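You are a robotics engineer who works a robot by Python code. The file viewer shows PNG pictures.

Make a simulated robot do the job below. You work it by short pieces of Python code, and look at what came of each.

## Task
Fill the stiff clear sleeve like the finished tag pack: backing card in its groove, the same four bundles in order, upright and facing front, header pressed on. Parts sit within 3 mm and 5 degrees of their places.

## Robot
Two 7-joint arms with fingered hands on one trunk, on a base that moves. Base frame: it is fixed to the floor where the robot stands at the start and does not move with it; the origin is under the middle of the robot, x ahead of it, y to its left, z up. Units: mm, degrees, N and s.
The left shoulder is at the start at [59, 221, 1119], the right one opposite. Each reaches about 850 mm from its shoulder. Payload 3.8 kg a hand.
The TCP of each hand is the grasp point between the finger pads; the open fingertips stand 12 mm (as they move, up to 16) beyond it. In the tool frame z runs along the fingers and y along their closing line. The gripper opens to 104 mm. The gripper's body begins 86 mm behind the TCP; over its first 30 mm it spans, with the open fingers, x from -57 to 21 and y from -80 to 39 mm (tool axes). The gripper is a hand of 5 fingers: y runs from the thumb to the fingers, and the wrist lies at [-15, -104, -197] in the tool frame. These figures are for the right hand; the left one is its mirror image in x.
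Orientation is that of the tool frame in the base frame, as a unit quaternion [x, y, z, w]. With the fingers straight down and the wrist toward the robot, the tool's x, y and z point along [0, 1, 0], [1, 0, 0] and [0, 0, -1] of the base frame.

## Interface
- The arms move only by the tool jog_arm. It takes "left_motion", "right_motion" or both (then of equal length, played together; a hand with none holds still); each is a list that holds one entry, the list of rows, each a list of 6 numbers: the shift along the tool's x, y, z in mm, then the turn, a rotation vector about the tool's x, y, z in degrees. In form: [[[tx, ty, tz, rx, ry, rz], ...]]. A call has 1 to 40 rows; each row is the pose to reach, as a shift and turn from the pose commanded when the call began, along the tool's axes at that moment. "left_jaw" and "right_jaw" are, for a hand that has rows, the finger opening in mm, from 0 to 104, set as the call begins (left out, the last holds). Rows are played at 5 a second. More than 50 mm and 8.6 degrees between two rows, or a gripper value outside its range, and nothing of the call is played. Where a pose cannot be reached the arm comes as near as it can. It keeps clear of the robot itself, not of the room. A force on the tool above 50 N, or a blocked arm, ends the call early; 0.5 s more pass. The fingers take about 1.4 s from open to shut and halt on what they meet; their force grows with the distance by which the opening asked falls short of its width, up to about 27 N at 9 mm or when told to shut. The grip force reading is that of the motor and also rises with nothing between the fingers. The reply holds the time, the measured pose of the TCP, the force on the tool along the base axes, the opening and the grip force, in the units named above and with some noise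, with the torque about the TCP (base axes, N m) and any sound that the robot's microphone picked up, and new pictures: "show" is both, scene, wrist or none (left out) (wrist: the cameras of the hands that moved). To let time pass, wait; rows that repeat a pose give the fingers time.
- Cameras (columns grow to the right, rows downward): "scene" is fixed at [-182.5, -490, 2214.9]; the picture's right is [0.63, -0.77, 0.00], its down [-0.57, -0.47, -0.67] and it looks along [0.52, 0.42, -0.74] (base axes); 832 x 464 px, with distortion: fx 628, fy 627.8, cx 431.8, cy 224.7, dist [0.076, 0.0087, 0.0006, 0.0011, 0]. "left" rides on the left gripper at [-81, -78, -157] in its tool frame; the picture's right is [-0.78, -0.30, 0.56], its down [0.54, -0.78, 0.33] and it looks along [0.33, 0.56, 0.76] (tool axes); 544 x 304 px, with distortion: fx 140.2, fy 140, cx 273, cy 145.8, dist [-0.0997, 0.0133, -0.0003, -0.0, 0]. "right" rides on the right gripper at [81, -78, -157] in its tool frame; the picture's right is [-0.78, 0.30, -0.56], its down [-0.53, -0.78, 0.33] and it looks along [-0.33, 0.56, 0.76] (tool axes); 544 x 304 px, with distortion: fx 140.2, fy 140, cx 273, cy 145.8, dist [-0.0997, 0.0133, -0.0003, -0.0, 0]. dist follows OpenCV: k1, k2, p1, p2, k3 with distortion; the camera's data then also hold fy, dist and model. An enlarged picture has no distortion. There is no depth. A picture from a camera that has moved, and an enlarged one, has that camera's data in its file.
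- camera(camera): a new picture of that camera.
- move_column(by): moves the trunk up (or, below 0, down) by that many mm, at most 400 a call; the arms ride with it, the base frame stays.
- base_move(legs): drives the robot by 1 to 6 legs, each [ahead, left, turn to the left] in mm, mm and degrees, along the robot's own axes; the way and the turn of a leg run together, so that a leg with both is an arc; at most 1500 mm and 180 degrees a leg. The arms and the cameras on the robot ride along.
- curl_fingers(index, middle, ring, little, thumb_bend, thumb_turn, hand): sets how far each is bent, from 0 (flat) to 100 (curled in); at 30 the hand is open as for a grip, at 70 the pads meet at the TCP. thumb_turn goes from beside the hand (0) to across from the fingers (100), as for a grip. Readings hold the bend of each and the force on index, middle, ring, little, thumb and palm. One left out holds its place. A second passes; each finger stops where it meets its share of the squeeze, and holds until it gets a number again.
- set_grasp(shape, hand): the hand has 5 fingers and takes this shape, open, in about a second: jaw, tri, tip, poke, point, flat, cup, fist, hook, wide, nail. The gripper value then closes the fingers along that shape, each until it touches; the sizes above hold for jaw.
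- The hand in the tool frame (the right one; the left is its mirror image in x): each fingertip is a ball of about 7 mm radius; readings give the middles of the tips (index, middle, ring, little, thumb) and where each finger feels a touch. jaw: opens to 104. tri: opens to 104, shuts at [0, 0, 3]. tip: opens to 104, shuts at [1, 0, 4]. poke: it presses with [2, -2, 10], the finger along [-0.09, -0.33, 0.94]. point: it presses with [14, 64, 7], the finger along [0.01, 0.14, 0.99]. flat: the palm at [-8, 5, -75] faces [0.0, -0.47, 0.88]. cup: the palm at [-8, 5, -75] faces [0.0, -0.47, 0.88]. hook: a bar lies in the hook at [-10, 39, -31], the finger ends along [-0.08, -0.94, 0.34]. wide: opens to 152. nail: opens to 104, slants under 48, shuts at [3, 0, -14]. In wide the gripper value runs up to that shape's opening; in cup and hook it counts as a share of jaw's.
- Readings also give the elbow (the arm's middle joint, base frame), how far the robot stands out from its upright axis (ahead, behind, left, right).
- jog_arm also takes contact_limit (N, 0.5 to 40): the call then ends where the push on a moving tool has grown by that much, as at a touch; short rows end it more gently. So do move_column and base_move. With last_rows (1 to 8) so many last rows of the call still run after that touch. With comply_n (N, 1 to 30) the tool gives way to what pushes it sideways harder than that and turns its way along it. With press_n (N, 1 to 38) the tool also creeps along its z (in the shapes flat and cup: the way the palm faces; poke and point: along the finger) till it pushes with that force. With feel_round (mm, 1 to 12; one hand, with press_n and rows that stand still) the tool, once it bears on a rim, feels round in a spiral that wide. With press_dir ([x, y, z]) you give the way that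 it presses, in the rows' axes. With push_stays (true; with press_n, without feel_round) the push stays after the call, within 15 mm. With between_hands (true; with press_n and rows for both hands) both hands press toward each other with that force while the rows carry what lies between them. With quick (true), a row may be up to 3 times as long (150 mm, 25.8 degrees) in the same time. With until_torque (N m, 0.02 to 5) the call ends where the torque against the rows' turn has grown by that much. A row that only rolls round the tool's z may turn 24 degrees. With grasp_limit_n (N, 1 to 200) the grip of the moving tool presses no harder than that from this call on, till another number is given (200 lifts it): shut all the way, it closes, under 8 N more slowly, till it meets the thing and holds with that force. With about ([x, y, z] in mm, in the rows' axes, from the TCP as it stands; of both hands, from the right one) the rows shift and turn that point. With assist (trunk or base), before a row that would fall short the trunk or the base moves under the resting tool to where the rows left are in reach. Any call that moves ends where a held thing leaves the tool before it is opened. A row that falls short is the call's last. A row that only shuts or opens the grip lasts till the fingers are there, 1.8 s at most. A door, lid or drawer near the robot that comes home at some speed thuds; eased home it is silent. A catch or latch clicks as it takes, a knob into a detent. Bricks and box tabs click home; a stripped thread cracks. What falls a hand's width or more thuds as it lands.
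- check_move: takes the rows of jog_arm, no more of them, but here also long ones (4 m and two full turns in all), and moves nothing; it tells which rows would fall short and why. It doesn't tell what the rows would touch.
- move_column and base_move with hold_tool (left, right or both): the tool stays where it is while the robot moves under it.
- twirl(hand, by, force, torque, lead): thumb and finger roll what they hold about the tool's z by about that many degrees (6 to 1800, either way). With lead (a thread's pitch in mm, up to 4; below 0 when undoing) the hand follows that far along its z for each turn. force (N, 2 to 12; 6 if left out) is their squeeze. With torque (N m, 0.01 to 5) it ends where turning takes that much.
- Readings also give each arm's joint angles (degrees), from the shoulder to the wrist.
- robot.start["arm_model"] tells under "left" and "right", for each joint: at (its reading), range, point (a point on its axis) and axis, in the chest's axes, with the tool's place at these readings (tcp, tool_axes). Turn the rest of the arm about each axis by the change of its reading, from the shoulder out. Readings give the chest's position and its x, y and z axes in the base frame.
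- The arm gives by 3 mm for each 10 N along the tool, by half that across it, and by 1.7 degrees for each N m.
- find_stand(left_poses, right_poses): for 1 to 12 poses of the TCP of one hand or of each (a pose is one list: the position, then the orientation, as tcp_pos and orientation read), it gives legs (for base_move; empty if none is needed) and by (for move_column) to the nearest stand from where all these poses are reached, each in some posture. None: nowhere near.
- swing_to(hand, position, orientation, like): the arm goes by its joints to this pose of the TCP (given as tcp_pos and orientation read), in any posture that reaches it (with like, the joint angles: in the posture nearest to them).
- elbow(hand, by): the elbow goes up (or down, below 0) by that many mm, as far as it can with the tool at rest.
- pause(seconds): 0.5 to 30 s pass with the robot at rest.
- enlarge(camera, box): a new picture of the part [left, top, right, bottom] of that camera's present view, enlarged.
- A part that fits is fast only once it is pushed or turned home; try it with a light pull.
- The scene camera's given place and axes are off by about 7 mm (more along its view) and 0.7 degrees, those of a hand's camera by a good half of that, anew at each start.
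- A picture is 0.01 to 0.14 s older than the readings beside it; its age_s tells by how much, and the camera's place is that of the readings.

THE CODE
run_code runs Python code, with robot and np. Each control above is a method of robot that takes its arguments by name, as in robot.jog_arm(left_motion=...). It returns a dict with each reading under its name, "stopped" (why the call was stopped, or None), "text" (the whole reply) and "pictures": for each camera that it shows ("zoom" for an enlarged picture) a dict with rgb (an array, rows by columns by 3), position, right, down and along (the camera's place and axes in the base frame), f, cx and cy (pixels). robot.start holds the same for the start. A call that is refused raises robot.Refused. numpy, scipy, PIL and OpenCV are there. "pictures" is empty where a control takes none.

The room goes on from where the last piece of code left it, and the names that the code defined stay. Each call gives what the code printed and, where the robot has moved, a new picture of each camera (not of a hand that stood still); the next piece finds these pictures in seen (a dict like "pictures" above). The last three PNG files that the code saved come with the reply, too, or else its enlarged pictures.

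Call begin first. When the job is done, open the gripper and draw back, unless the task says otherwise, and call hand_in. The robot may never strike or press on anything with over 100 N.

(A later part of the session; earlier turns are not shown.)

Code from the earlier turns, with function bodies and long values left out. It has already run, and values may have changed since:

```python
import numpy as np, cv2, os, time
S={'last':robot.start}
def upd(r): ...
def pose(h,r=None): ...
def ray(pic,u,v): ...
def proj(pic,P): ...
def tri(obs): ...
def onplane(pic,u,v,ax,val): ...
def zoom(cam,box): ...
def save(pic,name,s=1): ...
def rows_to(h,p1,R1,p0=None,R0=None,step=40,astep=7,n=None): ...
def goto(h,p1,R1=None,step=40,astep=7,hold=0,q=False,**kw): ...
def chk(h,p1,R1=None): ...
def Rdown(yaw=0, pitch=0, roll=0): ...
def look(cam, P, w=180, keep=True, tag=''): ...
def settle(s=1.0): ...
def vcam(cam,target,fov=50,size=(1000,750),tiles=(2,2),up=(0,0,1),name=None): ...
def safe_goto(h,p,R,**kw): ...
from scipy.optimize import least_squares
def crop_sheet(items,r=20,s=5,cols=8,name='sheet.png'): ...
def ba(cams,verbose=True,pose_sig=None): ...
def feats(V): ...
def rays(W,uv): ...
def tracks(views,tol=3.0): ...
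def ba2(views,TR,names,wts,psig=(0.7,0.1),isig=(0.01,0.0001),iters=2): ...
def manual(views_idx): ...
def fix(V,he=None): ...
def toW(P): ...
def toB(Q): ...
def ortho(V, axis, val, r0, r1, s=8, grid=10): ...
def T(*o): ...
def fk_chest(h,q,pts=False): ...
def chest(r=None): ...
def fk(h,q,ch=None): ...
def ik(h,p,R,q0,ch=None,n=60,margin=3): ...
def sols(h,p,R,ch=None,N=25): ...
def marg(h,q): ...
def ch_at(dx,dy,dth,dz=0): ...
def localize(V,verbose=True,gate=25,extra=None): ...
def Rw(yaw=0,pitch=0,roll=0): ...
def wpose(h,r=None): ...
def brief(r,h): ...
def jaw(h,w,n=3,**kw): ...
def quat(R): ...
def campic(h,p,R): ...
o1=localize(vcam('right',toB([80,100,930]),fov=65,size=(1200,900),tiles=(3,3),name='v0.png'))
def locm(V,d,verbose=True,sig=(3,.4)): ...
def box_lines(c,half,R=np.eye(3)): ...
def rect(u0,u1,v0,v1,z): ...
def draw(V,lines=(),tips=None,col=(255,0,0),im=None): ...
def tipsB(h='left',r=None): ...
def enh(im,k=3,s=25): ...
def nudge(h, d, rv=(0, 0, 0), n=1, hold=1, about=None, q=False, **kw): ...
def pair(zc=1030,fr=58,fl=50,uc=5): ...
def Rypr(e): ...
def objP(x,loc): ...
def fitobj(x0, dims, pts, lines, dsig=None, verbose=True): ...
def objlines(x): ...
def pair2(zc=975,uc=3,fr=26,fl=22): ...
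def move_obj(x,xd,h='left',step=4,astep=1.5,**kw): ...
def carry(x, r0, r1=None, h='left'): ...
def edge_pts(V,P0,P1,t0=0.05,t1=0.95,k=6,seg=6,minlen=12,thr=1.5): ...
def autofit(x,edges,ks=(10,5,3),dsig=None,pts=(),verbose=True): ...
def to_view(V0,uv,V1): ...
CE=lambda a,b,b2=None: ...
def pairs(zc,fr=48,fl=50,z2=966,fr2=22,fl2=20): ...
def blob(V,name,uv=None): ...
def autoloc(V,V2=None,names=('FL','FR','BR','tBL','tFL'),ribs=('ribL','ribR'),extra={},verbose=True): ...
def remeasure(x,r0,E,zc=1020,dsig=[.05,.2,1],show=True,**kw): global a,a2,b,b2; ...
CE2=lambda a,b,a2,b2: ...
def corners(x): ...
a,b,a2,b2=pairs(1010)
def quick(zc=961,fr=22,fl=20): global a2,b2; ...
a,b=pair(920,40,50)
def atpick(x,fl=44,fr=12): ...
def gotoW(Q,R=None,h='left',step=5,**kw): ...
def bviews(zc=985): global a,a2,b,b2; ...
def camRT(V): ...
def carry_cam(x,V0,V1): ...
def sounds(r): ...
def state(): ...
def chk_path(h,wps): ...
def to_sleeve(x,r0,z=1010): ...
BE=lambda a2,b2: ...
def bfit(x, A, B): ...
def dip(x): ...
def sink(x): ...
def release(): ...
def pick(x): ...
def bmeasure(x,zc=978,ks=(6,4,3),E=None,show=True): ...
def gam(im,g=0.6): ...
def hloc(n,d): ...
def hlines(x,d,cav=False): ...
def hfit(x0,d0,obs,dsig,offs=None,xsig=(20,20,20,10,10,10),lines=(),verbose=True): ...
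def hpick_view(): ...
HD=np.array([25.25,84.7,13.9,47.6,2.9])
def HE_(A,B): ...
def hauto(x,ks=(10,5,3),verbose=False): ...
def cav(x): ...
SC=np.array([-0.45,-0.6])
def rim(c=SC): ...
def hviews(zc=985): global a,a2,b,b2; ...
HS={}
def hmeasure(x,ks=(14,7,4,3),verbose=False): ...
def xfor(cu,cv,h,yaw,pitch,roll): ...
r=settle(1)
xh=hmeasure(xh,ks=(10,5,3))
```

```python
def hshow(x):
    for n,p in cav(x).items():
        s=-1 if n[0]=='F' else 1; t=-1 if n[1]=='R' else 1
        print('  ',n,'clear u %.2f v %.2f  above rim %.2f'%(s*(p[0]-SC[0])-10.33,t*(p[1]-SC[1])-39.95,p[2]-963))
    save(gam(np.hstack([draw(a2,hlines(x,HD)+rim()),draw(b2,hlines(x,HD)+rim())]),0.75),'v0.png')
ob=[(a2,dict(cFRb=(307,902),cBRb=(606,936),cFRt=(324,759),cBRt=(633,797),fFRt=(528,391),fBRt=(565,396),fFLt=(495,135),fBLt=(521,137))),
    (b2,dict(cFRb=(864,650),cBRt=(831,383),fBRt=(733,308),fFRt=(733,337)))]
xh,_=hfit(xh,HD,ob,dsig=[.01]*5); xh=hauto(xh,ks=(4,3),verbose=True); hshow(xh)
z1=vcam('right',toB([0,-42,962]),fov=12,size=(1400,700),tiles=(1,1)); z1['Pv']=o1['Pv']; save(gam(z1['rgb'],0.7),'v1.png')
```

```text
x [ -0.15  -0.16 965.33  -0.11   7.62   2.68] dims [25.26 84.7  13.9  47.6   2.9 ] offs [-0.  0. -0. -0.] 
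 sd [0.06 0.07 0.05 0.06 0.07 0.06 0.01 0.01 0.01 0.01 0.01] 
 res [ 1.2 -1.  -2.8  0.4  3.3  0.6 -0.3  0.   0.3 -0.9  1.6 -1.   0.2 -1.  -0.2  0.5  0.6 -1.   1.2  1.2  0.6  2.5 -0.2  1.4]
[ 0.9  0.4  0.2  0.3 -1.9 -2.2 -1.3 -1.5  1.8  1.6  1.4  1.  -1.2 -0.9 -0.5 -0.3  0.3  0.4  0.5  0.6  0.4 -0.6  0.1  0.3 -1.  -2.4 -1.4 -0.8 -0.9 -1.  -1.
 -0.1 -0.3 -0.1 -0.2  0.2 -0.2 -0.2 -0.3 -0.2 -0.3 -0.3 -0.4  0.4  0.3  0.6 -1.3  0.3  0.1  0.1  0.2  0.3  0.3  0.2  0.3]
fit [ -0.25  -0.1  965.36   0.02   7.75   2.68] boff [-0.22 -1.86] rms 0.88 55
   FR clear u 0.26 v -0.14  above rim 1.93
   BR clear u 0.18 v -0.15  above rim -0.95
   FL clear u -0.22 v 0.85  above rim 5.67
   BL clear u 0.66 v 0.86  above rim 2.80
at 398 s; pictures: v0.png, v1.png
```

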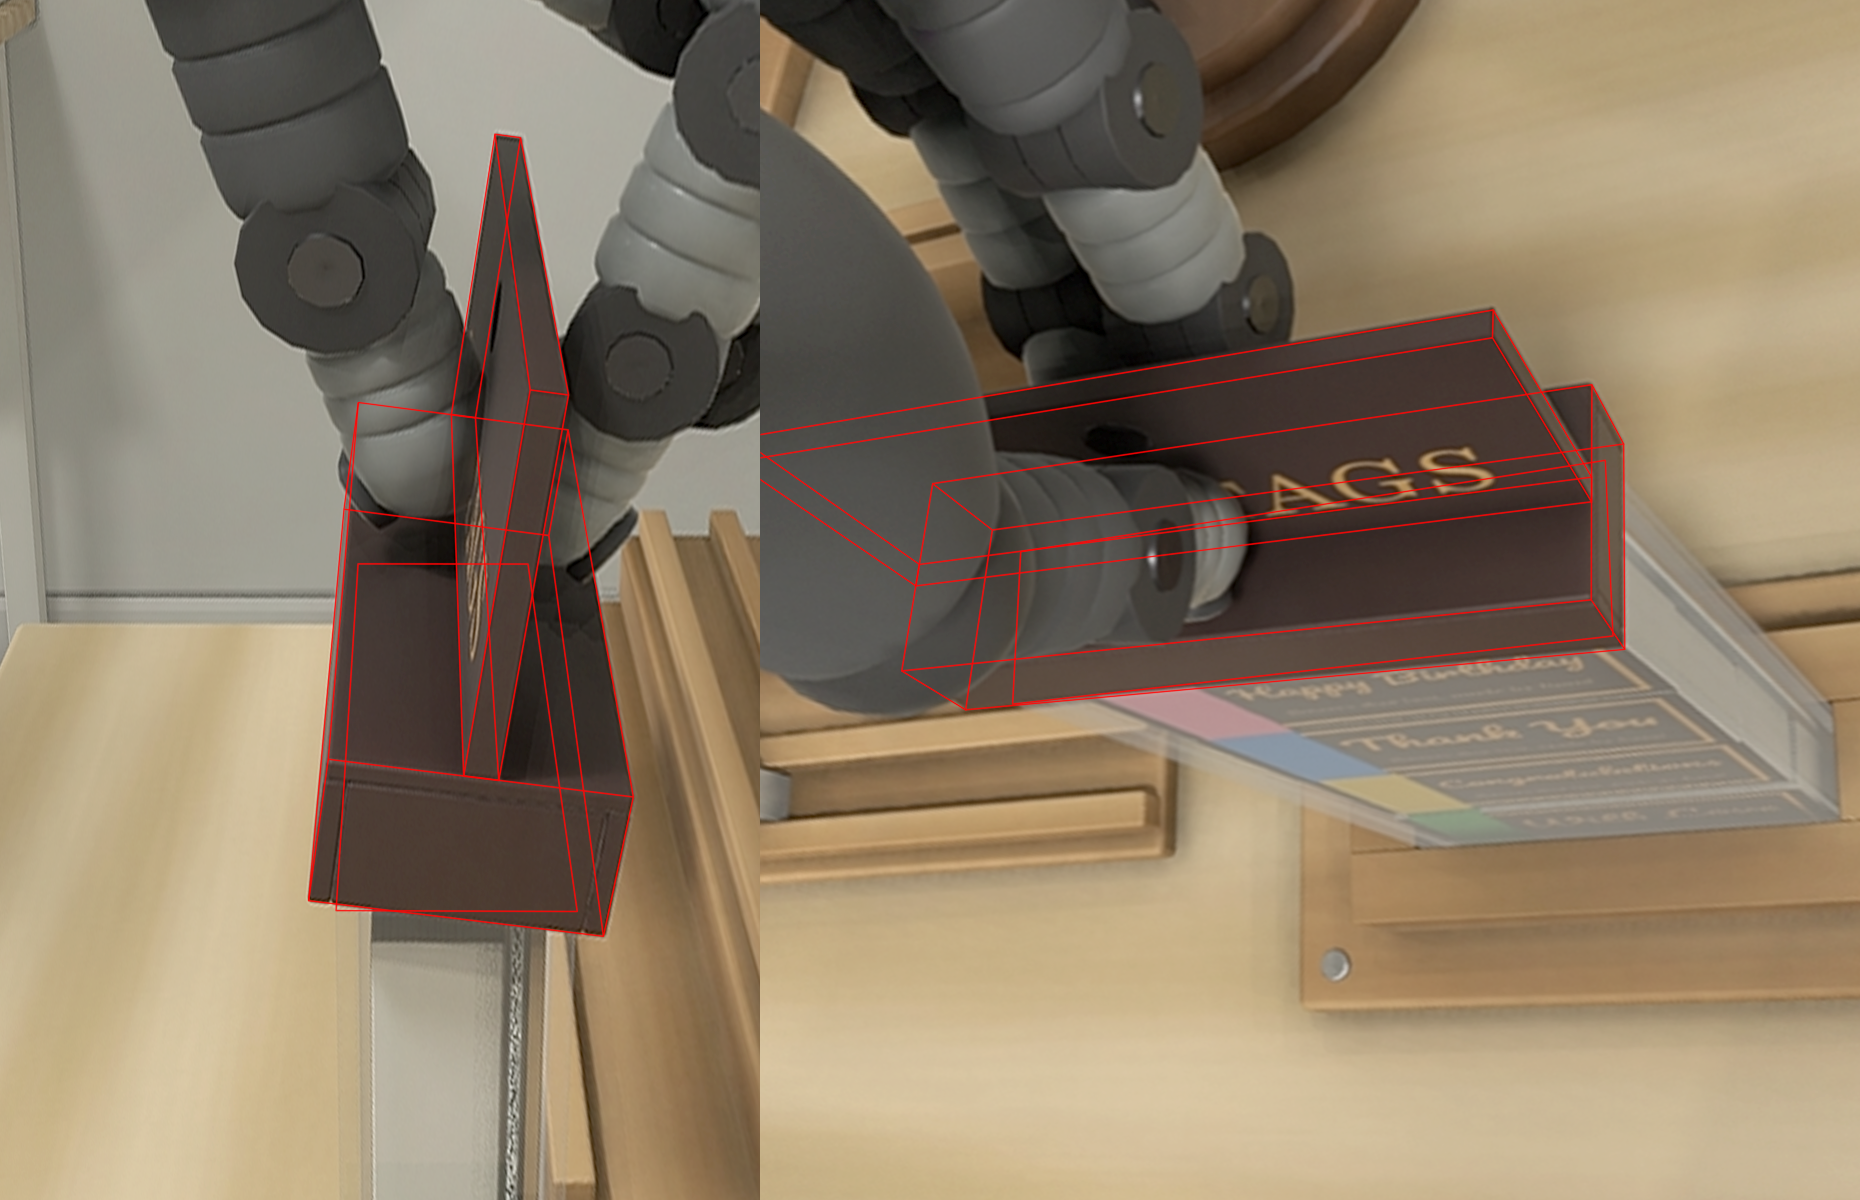

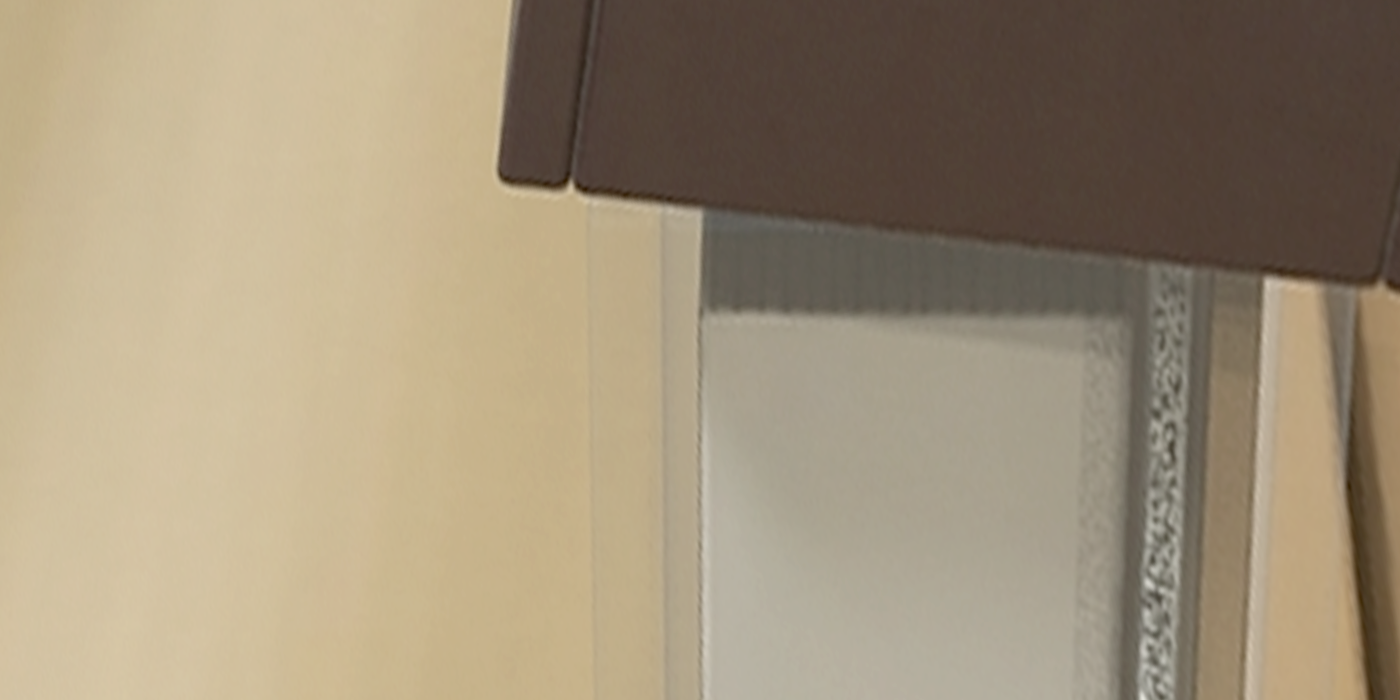

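```python
def hmeasure(x,ks=(10,5,3),verbose=False,pred=None):
    xc=carry(x,HS['r']); HS['r']=dict(S['last'])
    hviews(xc[2]+12); autoloc(b,b2,names=('FL','FR','BR','tBL'),ribs=(),verbose=False)
    cands=[xc]+([pred,(pred+xc)/2] if pred is not None else [])
    best=None
    for c in cands:
        y=hauto(c,ks,False); sc=HS['score']
        if best is None or sc>best[0]: best=(sc,y)
    x=best[1]; print('best',x); hshow(x); return x
def hauto(x,ks=(10,5,3),verbose=False):
    for i,k in enumerate(ks):
        lines=[]
        for V,n0,n1,t0,t1 in HE_(a2,b2):
            P=objP(x,np.array([hloc(n0,HD),hloc(n1,HD)])); e=edge_pts(V,P[0],P[1],t0,t1,k=k,seg=4)
            if e: lines.append((V,n0,n1,e))
        def res(p):
            o=[]
            for V,k0,k1,uvs in lines:
                q=proj(fix(V),objP(p,np.array([hloc(k0,HD),hloc(k1,HD)]))); dd=q[1]-q[0]; nn=np.array([-dd[1],dd[0]])/np.linalg.norm(dd)
                off=p[6:8] if V is b2 else 0
                o+=list((np.array(uvs,float)-q[0]-off)@nn)
            return np.r_[o,(p[:6]-x[:6])/np.array([3,3,3,3,3,3]),p[6:8]/np.array([0.3,1.5])]
        s=least_squares(res,np.r_[x[:6],0,0],loss='soft_l1',f_scale=1.0); x=s.x[:6]
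    e=s.fun[:-8]; HS['score']=np.exp(-0.5*(e/1.5)**2).sum()
    print('fit',x,'rms',np.sqrt((e**2).mean()).round(2),len(e),'score %.1f'%HS['score'])
    return x
xd=xfor(-0.3,-0.3,-3.6,0.2,4.5,2.7)
r=move_obj(xh,xd,step=0.7,astep=0.6,contact_limit=1.5); r=settle(1); brief(r,'left'); print(sounds(r))
xh=hmeasure(xh,pred=xd)
```

```text
left W [  0.57  -0.76 993.7 ] ypr [4.16 0.72 2.27] F [-1.1   0.12 -0.4 ] T [-0.01  0.01 -0.01] w 0.0 ff [5.3, 5.2, 0.1, 0.0, 10.4, 0.0] stop None t 399.4 
left W [  0.67  -0.78 993.7 ] ypr [4.16 0.72 2.27] F [-0.07 -0.39 -0.16] T [-0.02 -0.01 -0.01] w 0.0 ff [5.3, 5.1, 0.0, 0.1, 10.4, 0.0] stop None t 400.4 
[]
fit [ -1.28  -0.09 961.93   0.48   4.7    2.76] rms 1.04 49 score 40.2
fit [ -1.28  -0.09 961.93   0.48   4.7    2.76] rms 1.04 49 score 40.2
fit [ -1.28  -0.09 961.92   0.48   4.7    2.76] rms 1.04 49 score 40.2
best [ -1.28  -0.09 961.92   0.48   4.7    2.76]
   FR clear u 0.93 v -0.07  above rim -2.14
   BR clear u -0.36 v -0.25  above rim -3.89
   FL clear u 1.29 v 0.77  above rim 1.73
   BL clear u -0.72 v 0.95  above rim -0.01
at 400 s; pictures: scene, left, v0.png
```

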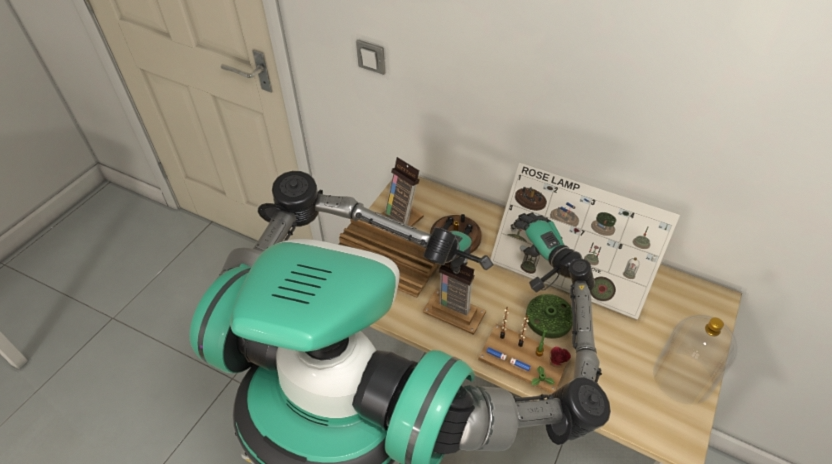

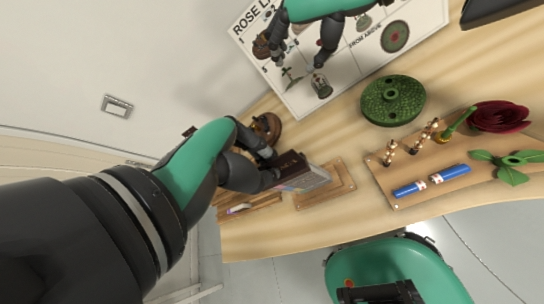

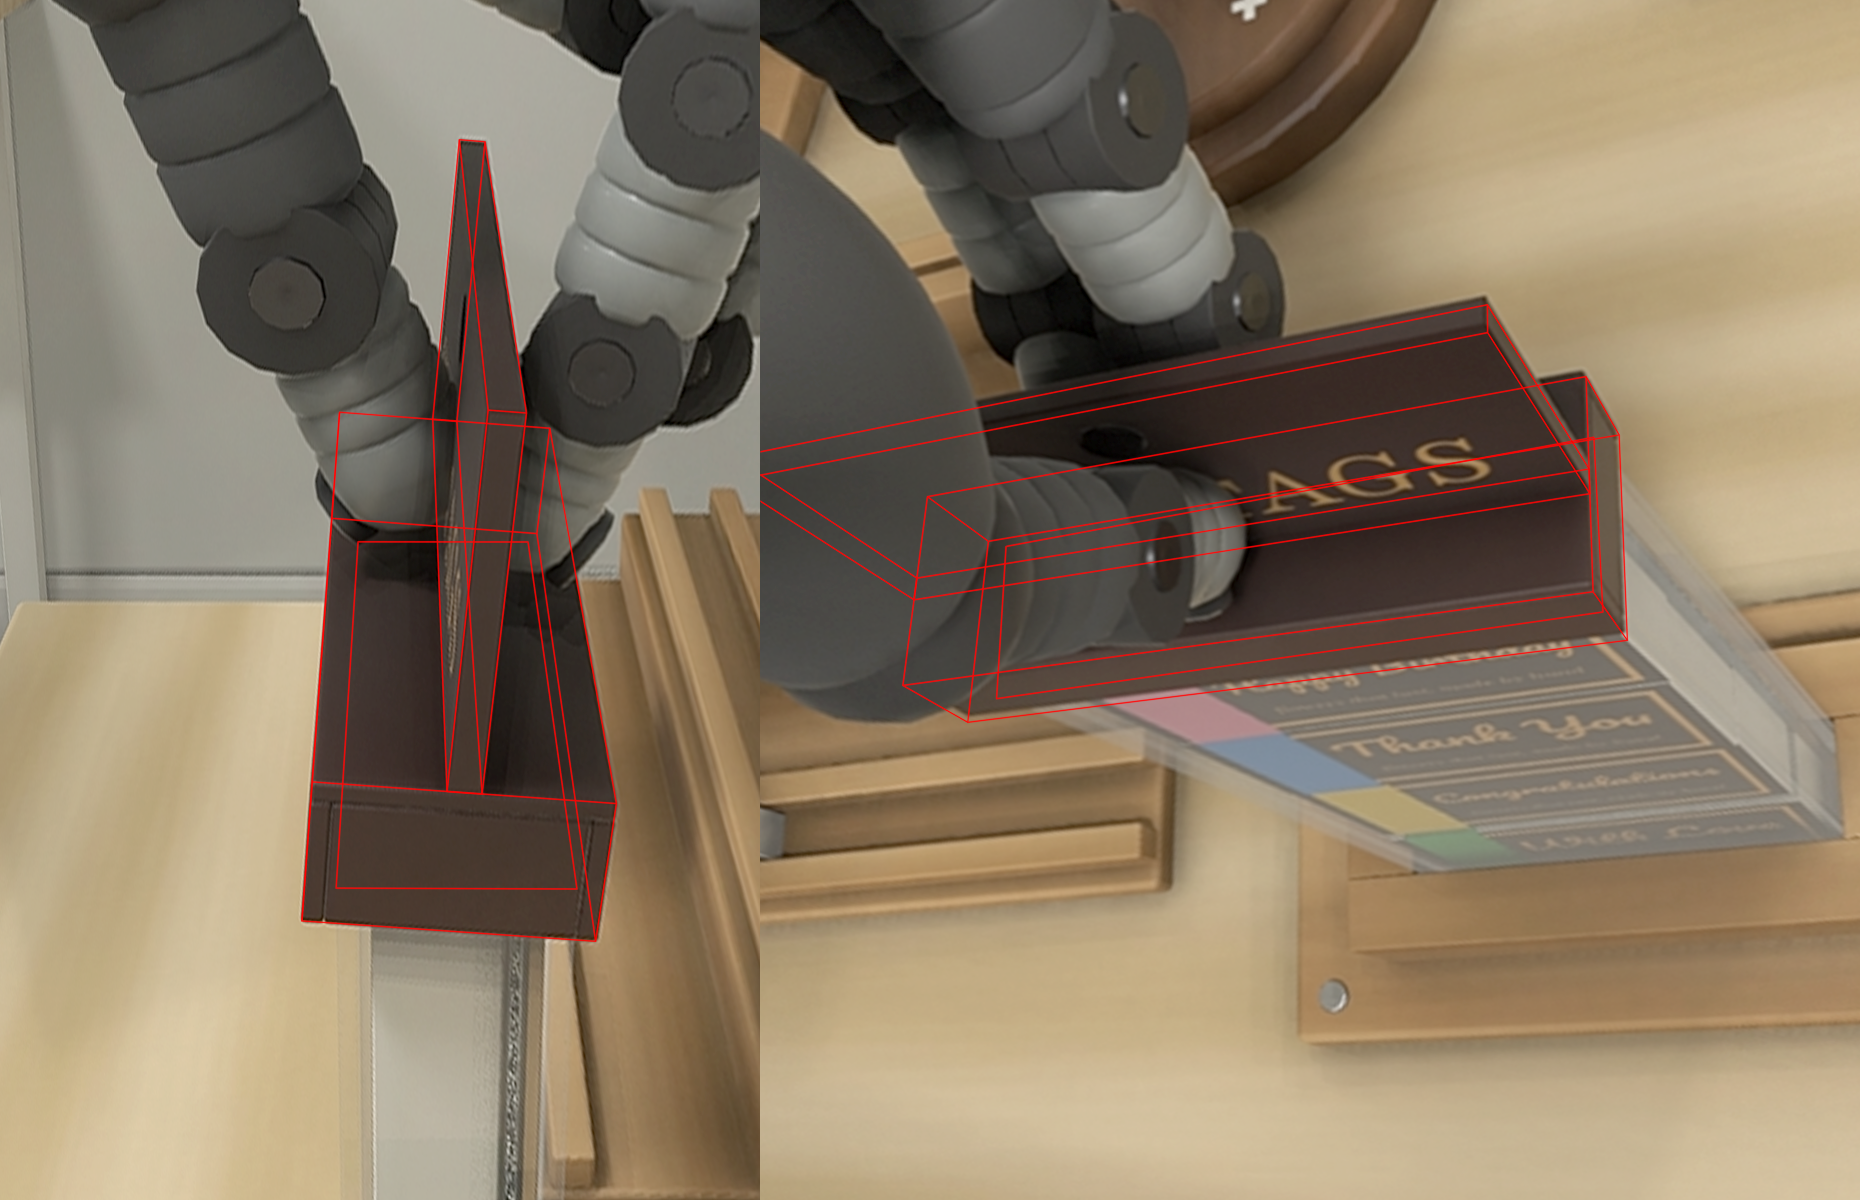

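```python
xd=xfor(0.0,-0.2,-6.5,-0.1,2.0,2.2); print(xd)
r=move_obj(xh,xd,step=0.7,astep=0.5,contact_limit=1.5); r=settle(1); brief(r,'left'); print(sounds(r))
xh=hmeasure(xh,pred=xd)
```

```text
[ -0.64  -0.01 958.42  -0.1    2.     2.2 ]
left W [  0.24   0.13 990.2 ] ypr [3.65 3.31 1.53] F [ 0.35 -0.27 -0.7 ] T [-0.03  0.01 -0.01] w 0.0 ff [5.2, 5.1, 0.1, 0.0, 10.4, 0.0] stop None t 402.0 
left W [  0.46   0.18 990.3 ] ypr [3.65 3.31 1.53] F [-0.01 -0.43 -0.28] T [-0.01  0.01 -0.01] w 0.0 ff [5.4, 5.1, 0.0, 0.0, 10.5, 0.0] stop None t 403.0 
[]
fit [ -1.03   0.5  958.04   0.47   2.21   2.63] rms 1.02 56 score 46.5
fit [ -1.03   0.5  958.04   0.48   2.21   2.63] rms 1.02 56 score 46.4
fit [ -1.03   0.5  958.04   0.47   2.21   2.63] rms 1.02 56 score 46.5
best [ -1.03   0.5  958.04   0.47   2.21   2.63]
   FR clear u 0.63 v -0.65  above rim -6.40
   BR clear u -0.01 v -0.83  above rim -7.22
   FL clear u 1.16 v 1.37  above rim -2.70
   BL clear u -0.53 v 1.54  above rim -3.52
at 403 s; pictures: scene, left, v0.png
```

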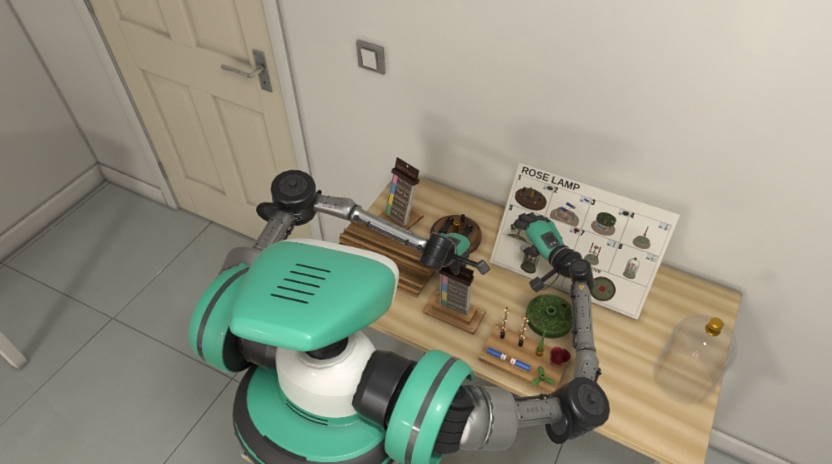

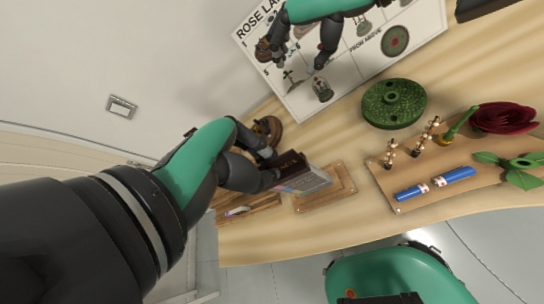

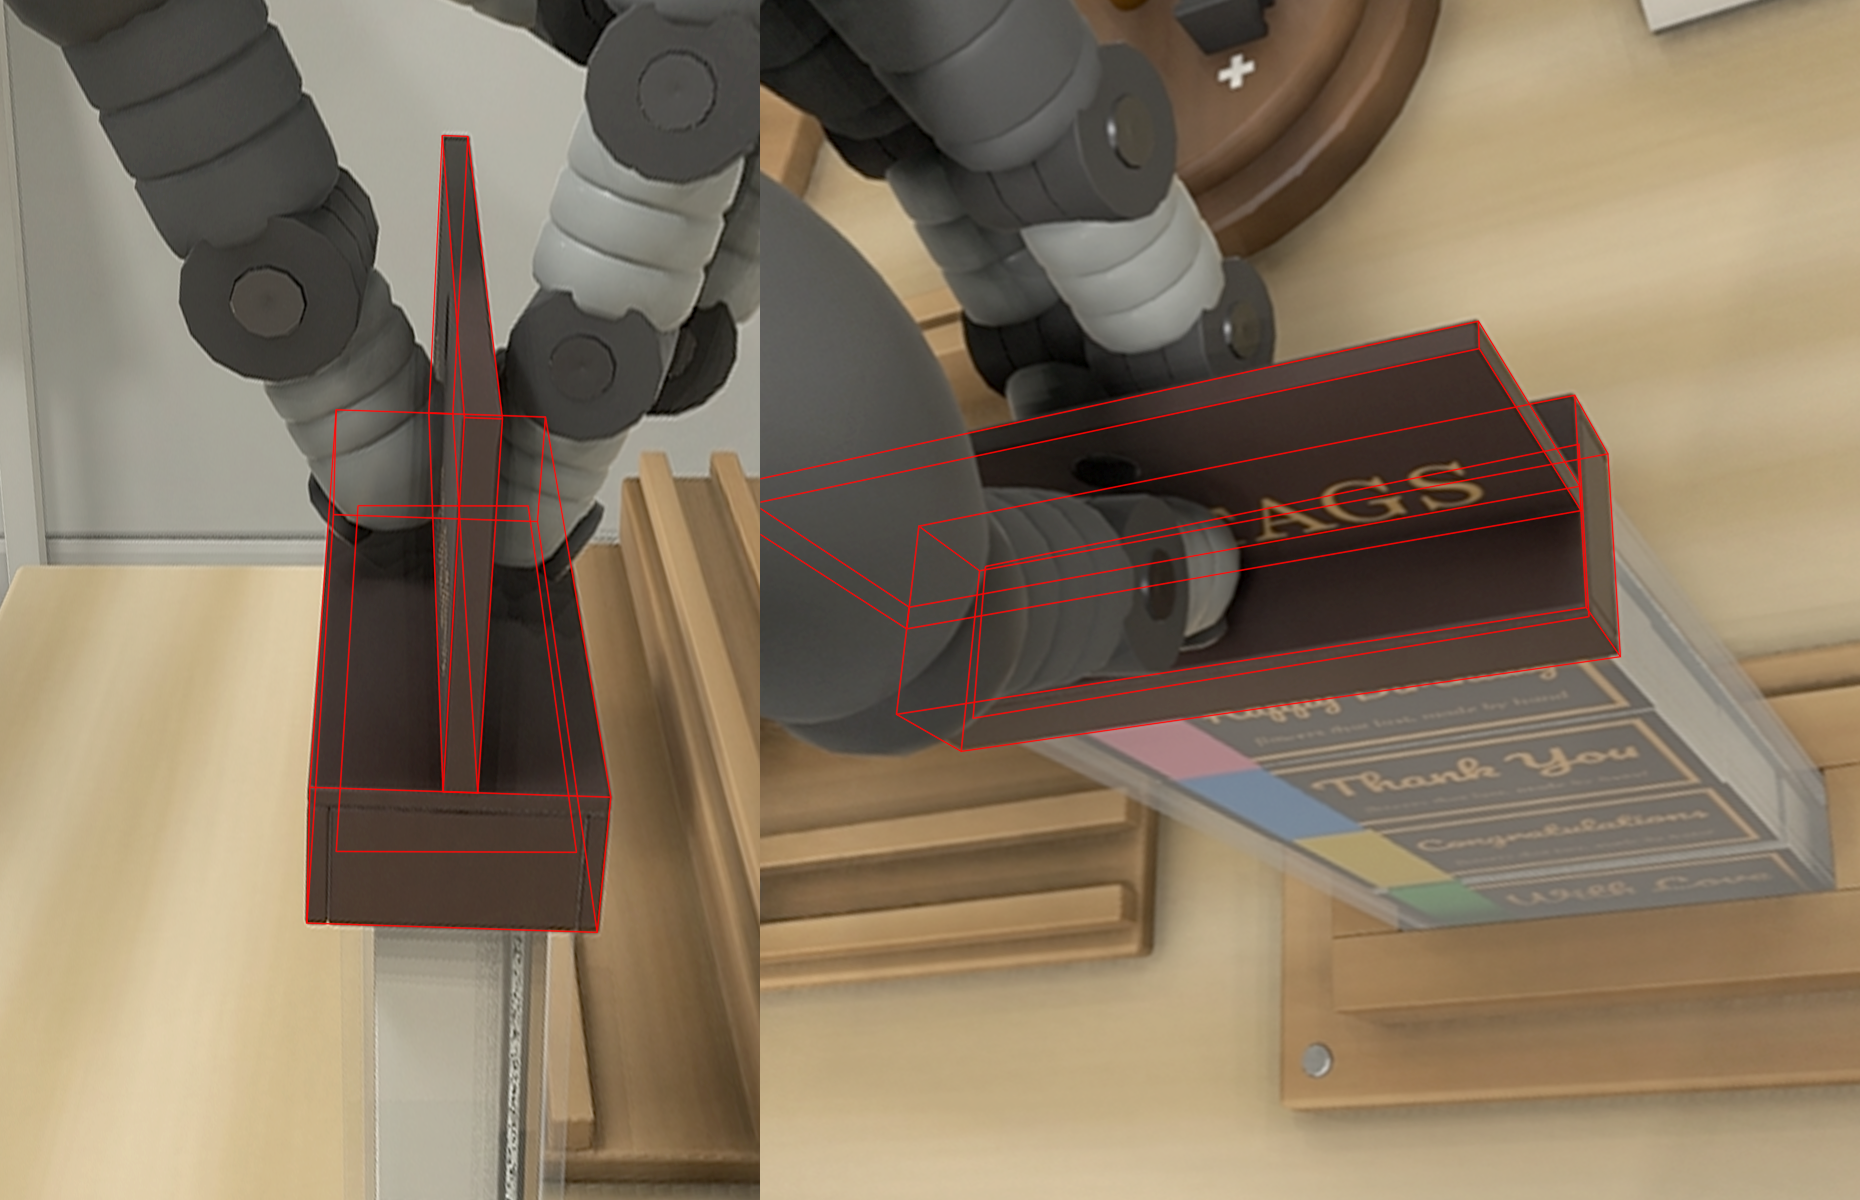

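```python
xd=np.r_[-0.4,-0.4,957.3,0,0,0]
r=move_obj(xh,xd,step=0.7,astep=0.5,contact_limit=1.5); r=settle(1); brief(r,'left'); print(sounds(r))
xh=hmeasure(xh,pred=xd)
```

```text
left W [ -1.     1.09 989.6 ] ypr [ 3.59  5.33 -1.11] F [0.33 0.14 0.4 ] T [-0.02 -0.01  0.01] w 0.0 ff [5.4, 5.1, 0.0, 0.0, 10.5, 0.1] stop None t 404.8 
left W [ -0.9    1.07 989.6 ] ypr [ 3.59  5.33 -1.11] F [ 0.04 -0.13 -0.28] T [0.03 0.03 0.  ] w 0.0 ff [5.3, 5.1, 0.1, 0.0, 10.4, 0.0] stop None t 405.8 
[]
fit [ -0.22   0.67 956.97   0.13   0.1    0.18] rms 0.98 50 score 42.0
fit [ -0.23   0.66 956.97   0.13   0.12   0.18] rms 0.98 50 score 41.9
fit [ -0.23   0.67 956.98   0.13   0.12   0.18] rms 0.99 50 score 41.9
best [ -0.22   0.67 956.97   0.13   0.1    0.18]
   FR clear u 0.01 v -0.85  above rim -6.14
   BR clear u 0.63 v -0.89  above rim -6.18
   FL clear u 0.18 v 1.65  above rim -5.88
   BL clear u 0.46 v 1.69  above rim -5.92
at 406 s; pictures: scene, v0.png
```

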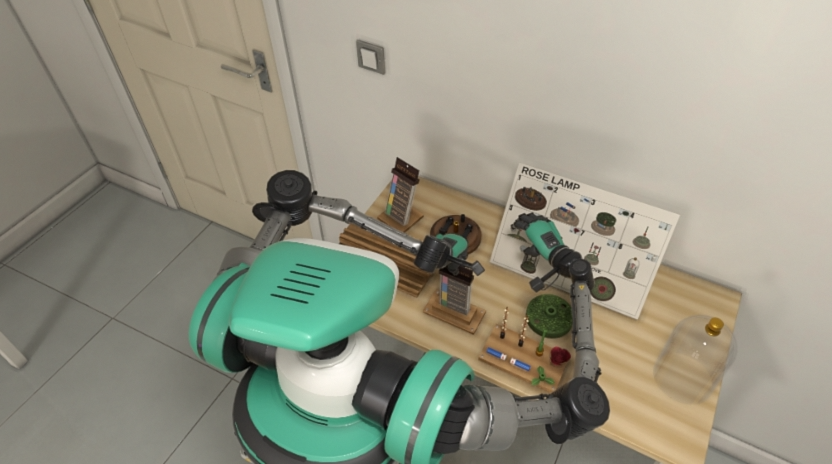

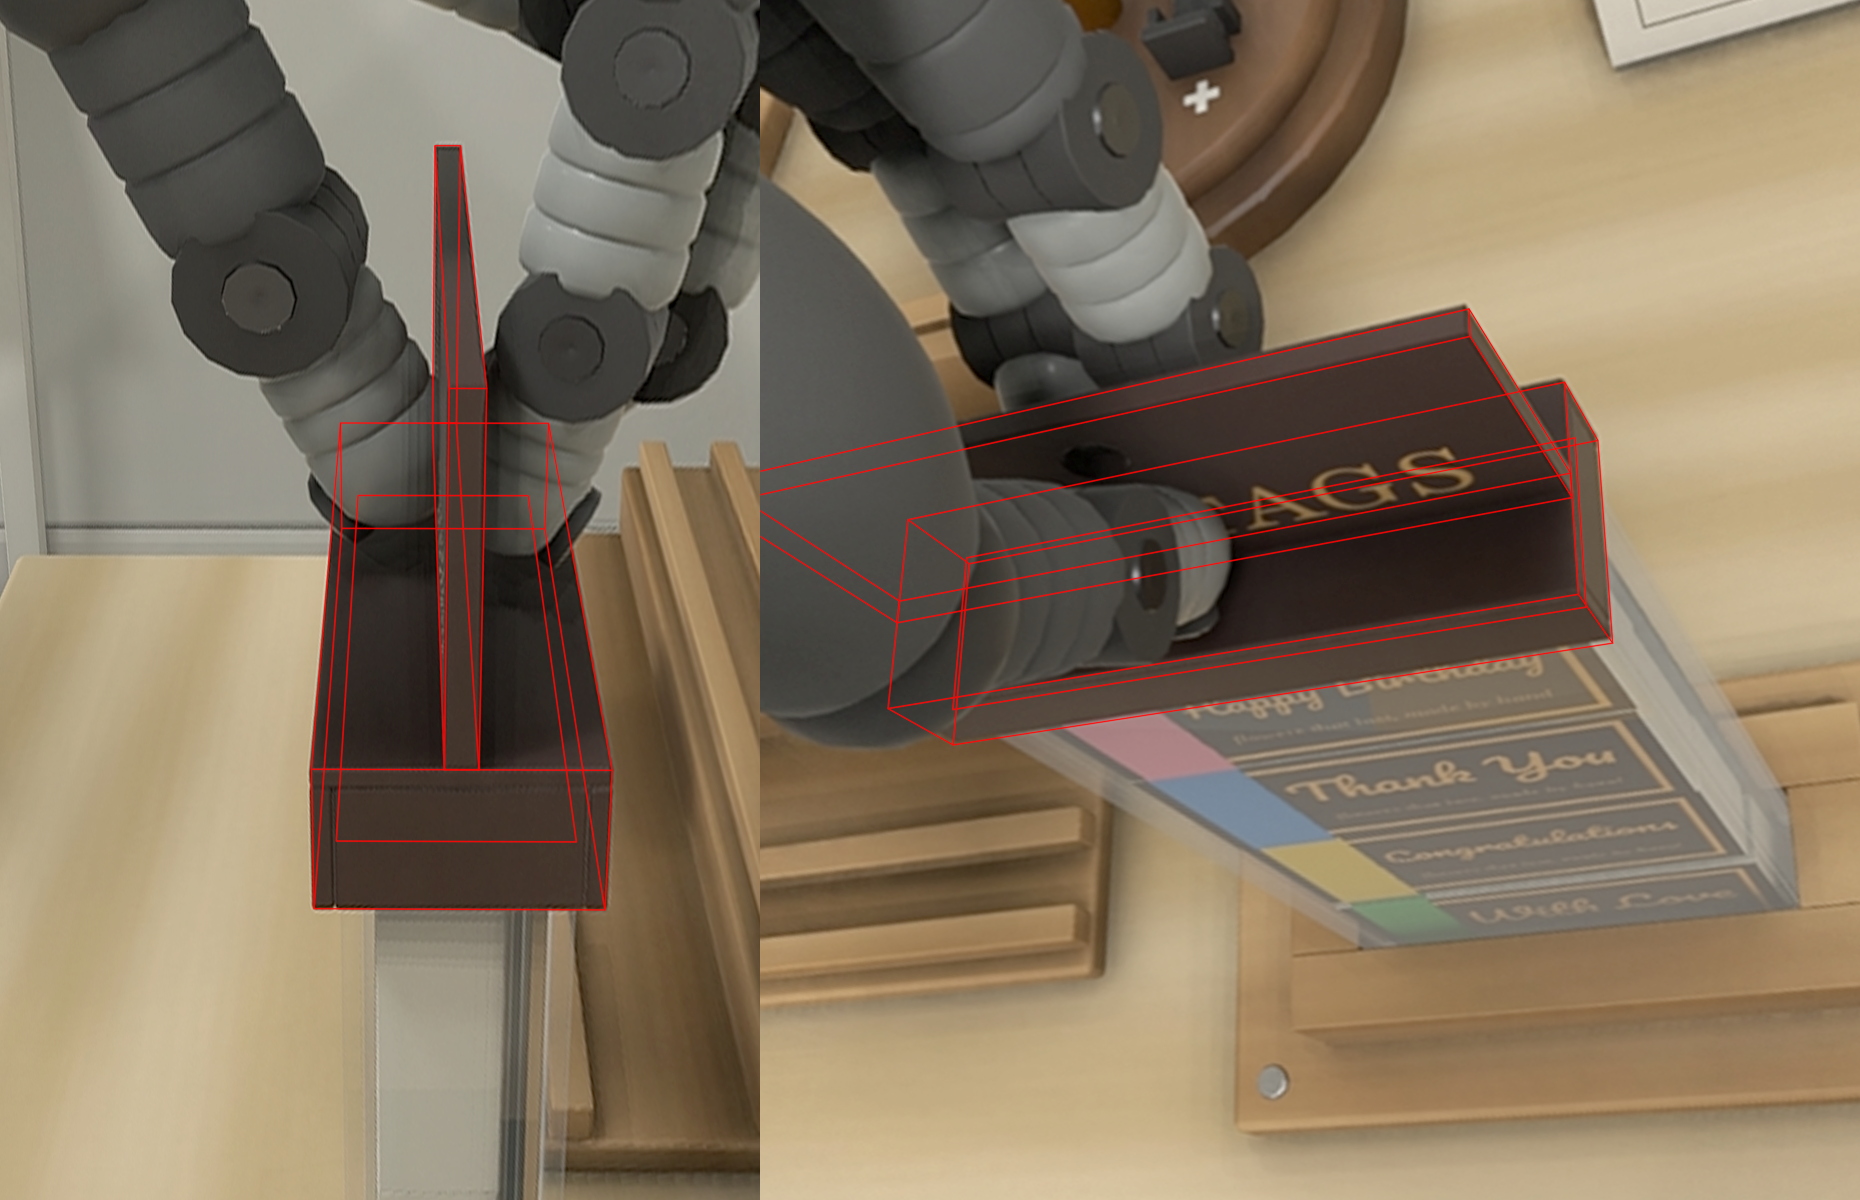

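```python
r=nudge('left',[0,-0.8,-7],n=14,contact_limit=3); print(r['text'][:600]); r=settle(1); brief(r,'left'); print(sounds(r))
xh=hmeasure(xh)
```

```text
left W [ -0.11  -1.13 981.4 ] ypr [ 3.58  5.42 -1.04] F [-0.24 -0.16  1.3 ] T [ 0.02 -0.    0.01] w 0.0 ff [5.6, 5.0, 0.1, 0.1, 10.6, 0.0] stop None t 409.0 
time_s: 409.0
left_tcp_pos: [608.3, 46.5, 981.4]
left_orientation: [0.609, 0.792, 0.032, 0.036]
left_ft_force: [-0.2, -0.2, 1.3]
left_torque: [0.02, 0.0, 0.01]
left_gripper_width: 0.0
left_gripper_force: 11.7
left_shape: tri
left_bend: [70.0, 70.0, 100.0, 100.0, 69.0, 100.0]
left_finger forces: [5.6, 5.0, 0.1, 0.1, 10.6, 0.0]
left_fingertips: [[-10.3, 5.2, 4.1], [7.8, 5.9, 4.1], [25.4, -4.6, -66.5], [37.5, -5.1, -70.8], [-0.2, -8.6, 2.1]]
left_touch: [[-9.2, 0.0, 3.6], [8.8, 0.5, 3.6], -, -, [-0.9, -2.5, 2.6]]
left_joint angles: [99.5, 18.7, -99.3, 108.4, 49.0, -84.6, 98.7]
left_elbow: [388.9,
left W [ -0.11  -1.13 981.3 ] ypr [ 3.58  5.42 -1.04] F [0.05 0.15 1.44] T [ 0.02 -0.02  0.01] w 0.0 ff [5.8, 4.9, 0.1, 0.0, 10.5, 0.0] stop None t 410.0 
[]
fit [ -0.14  -0.16 949.74   0.43   0.51   3.99] rms 1.4 34 score 23.6
best [ -0.14  -0.16 949.74   0.43   0.51   3.99]
   FR clear u -0.26 v -0.05  above rim -15.98
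   BR clear u 0.90 v -0.21  above rim -16.17
   FL clear u 0.29 v 0.66  above rim -10.36
   BL clear u 0.35 v 0.82  above rim -10.55
at 410 s; pictures: scene, left, v0.png
```

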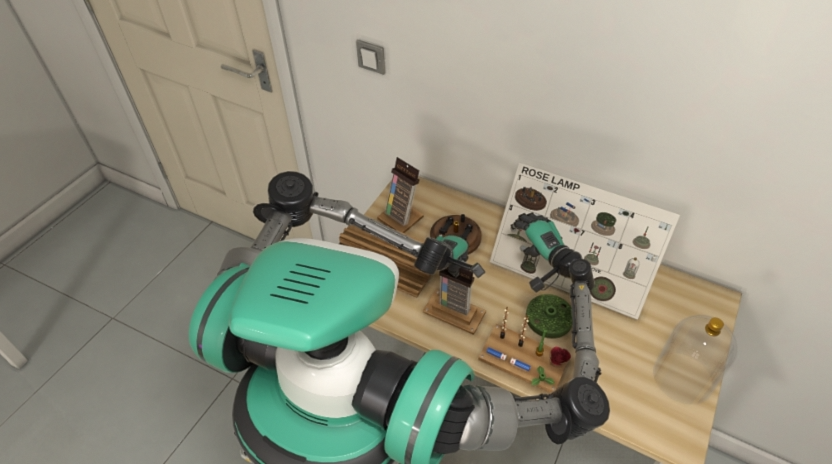

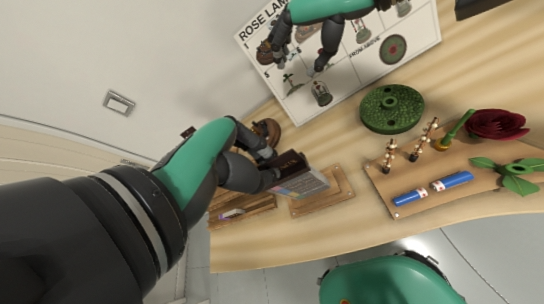

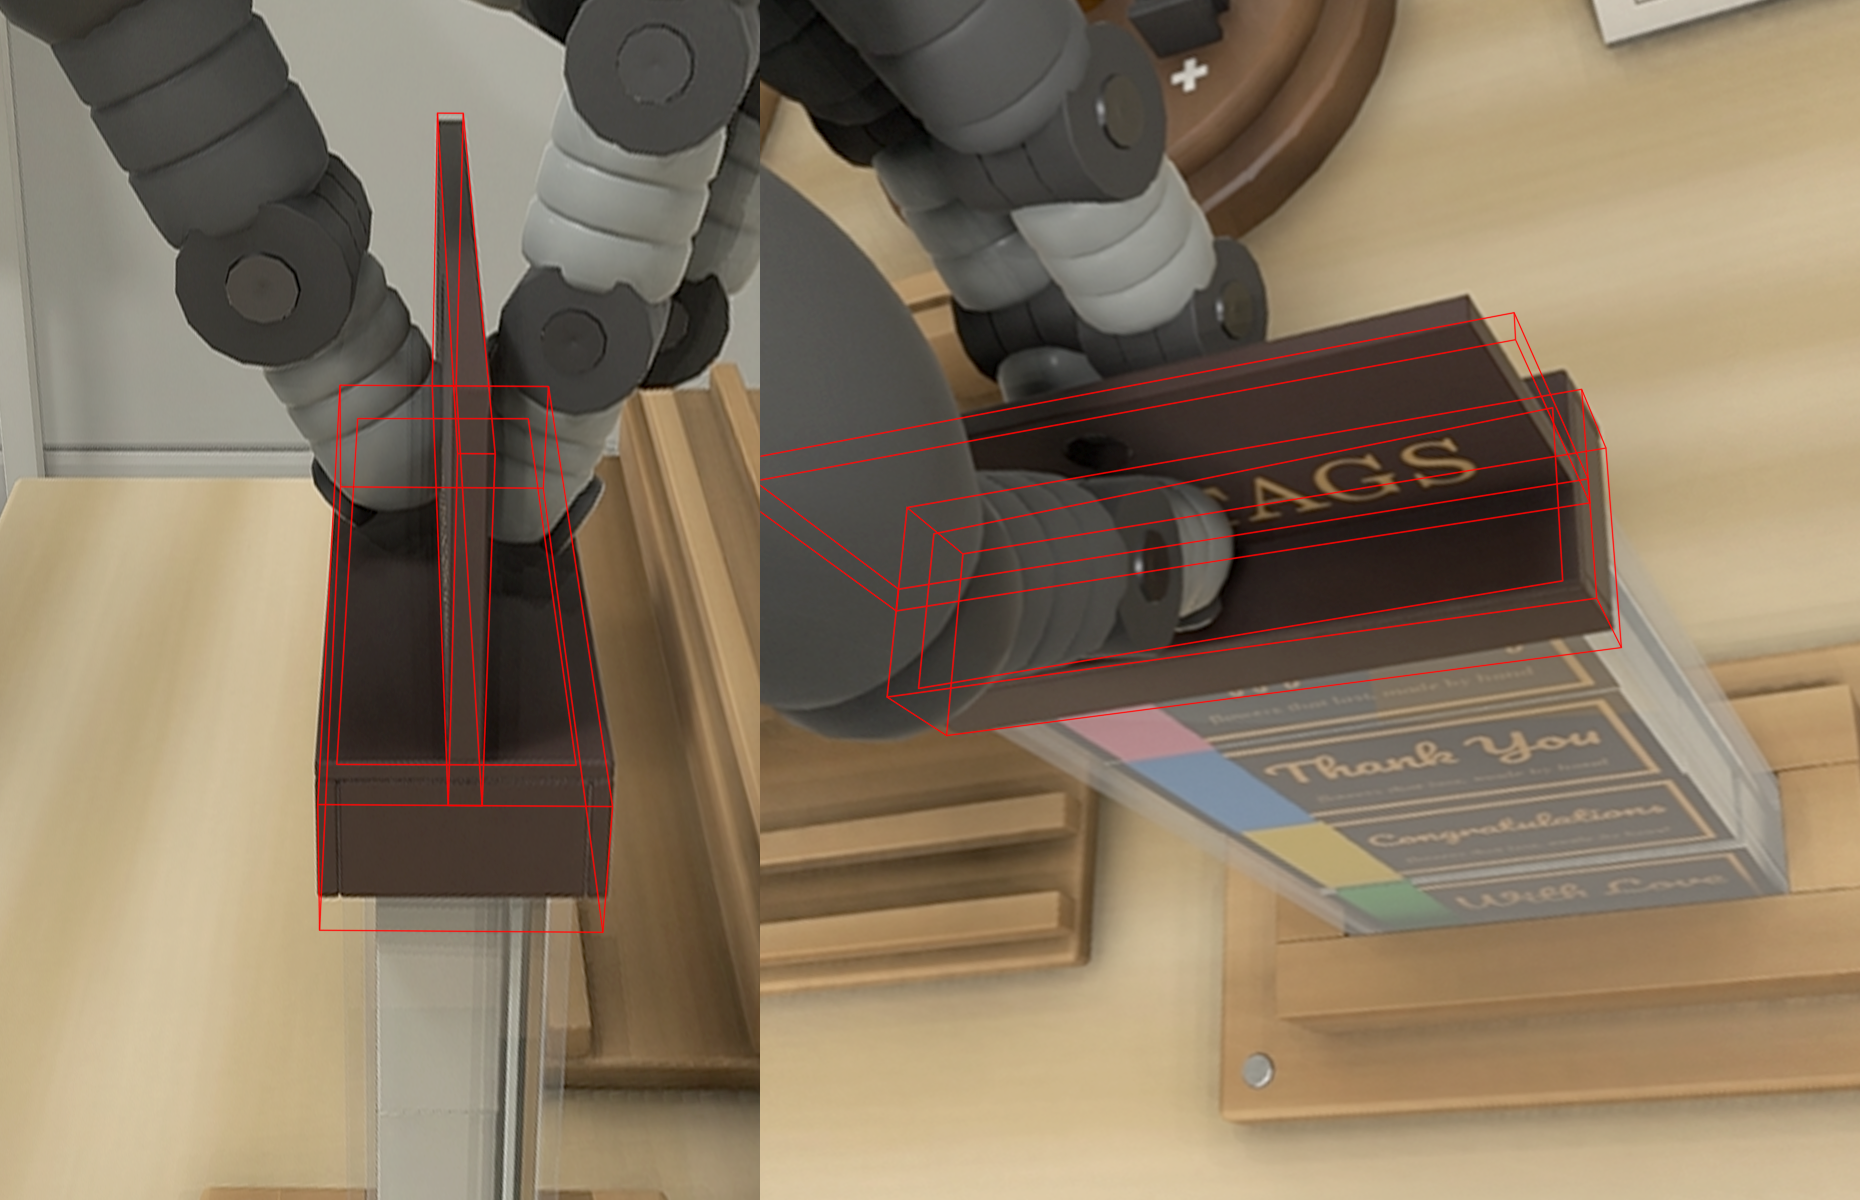

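```python
ob=[(a2,dict(cFRb=(316,895),cBRb=(609,897),cFRt=(314,761),cBRt=(615,762),fFLt=(438,119),fBLt=(464,119))),
    (b2,dict(cFRb=(854,628),cBRt=(805,369),fBRt=(707,294),fFRt=(709,322)))]
xh,_=hfit(np.r_[0,0,951,0,0,0.],HD,ob,dsig=[.01]*5); xh=hauto(xh,ks=(4,3)); hshow(xh)
```

```text
x [  0.09  -0.52 951.     0.25   0.37   0.02] dims [25.25 84.7  13.9  47.6   2.9 ] offs [-0.  0. -0. -0.] 
 sd [0.07 0.08 0.06 0.08 0.11 0.07 0.01 0.01 0.01 0.01 0.01] 
 res [ 3.5 -1.1 -2.5 -1.1  3.7 -2.2  0.1 -1.3  0.2  0.8 -0.4  0.9  0.9  3.9  1.2  1.3  1.8  0.7  0.9  0.1]
fit [  0.04  -0.41 950.88   0.19   0.17   0.24] rms 0.9 50 score 42.9
   FR clear u -0.30 v 0.24  above rim -12.26
   BR clear u 0.94 v 0.17  above rim -12.32
   FL clear u -0.03 v 0.56  above rim -11.92
   BL clear u 0.67 v 0.63  above rim -11.98
at 410 s; pictures: v0.png
```

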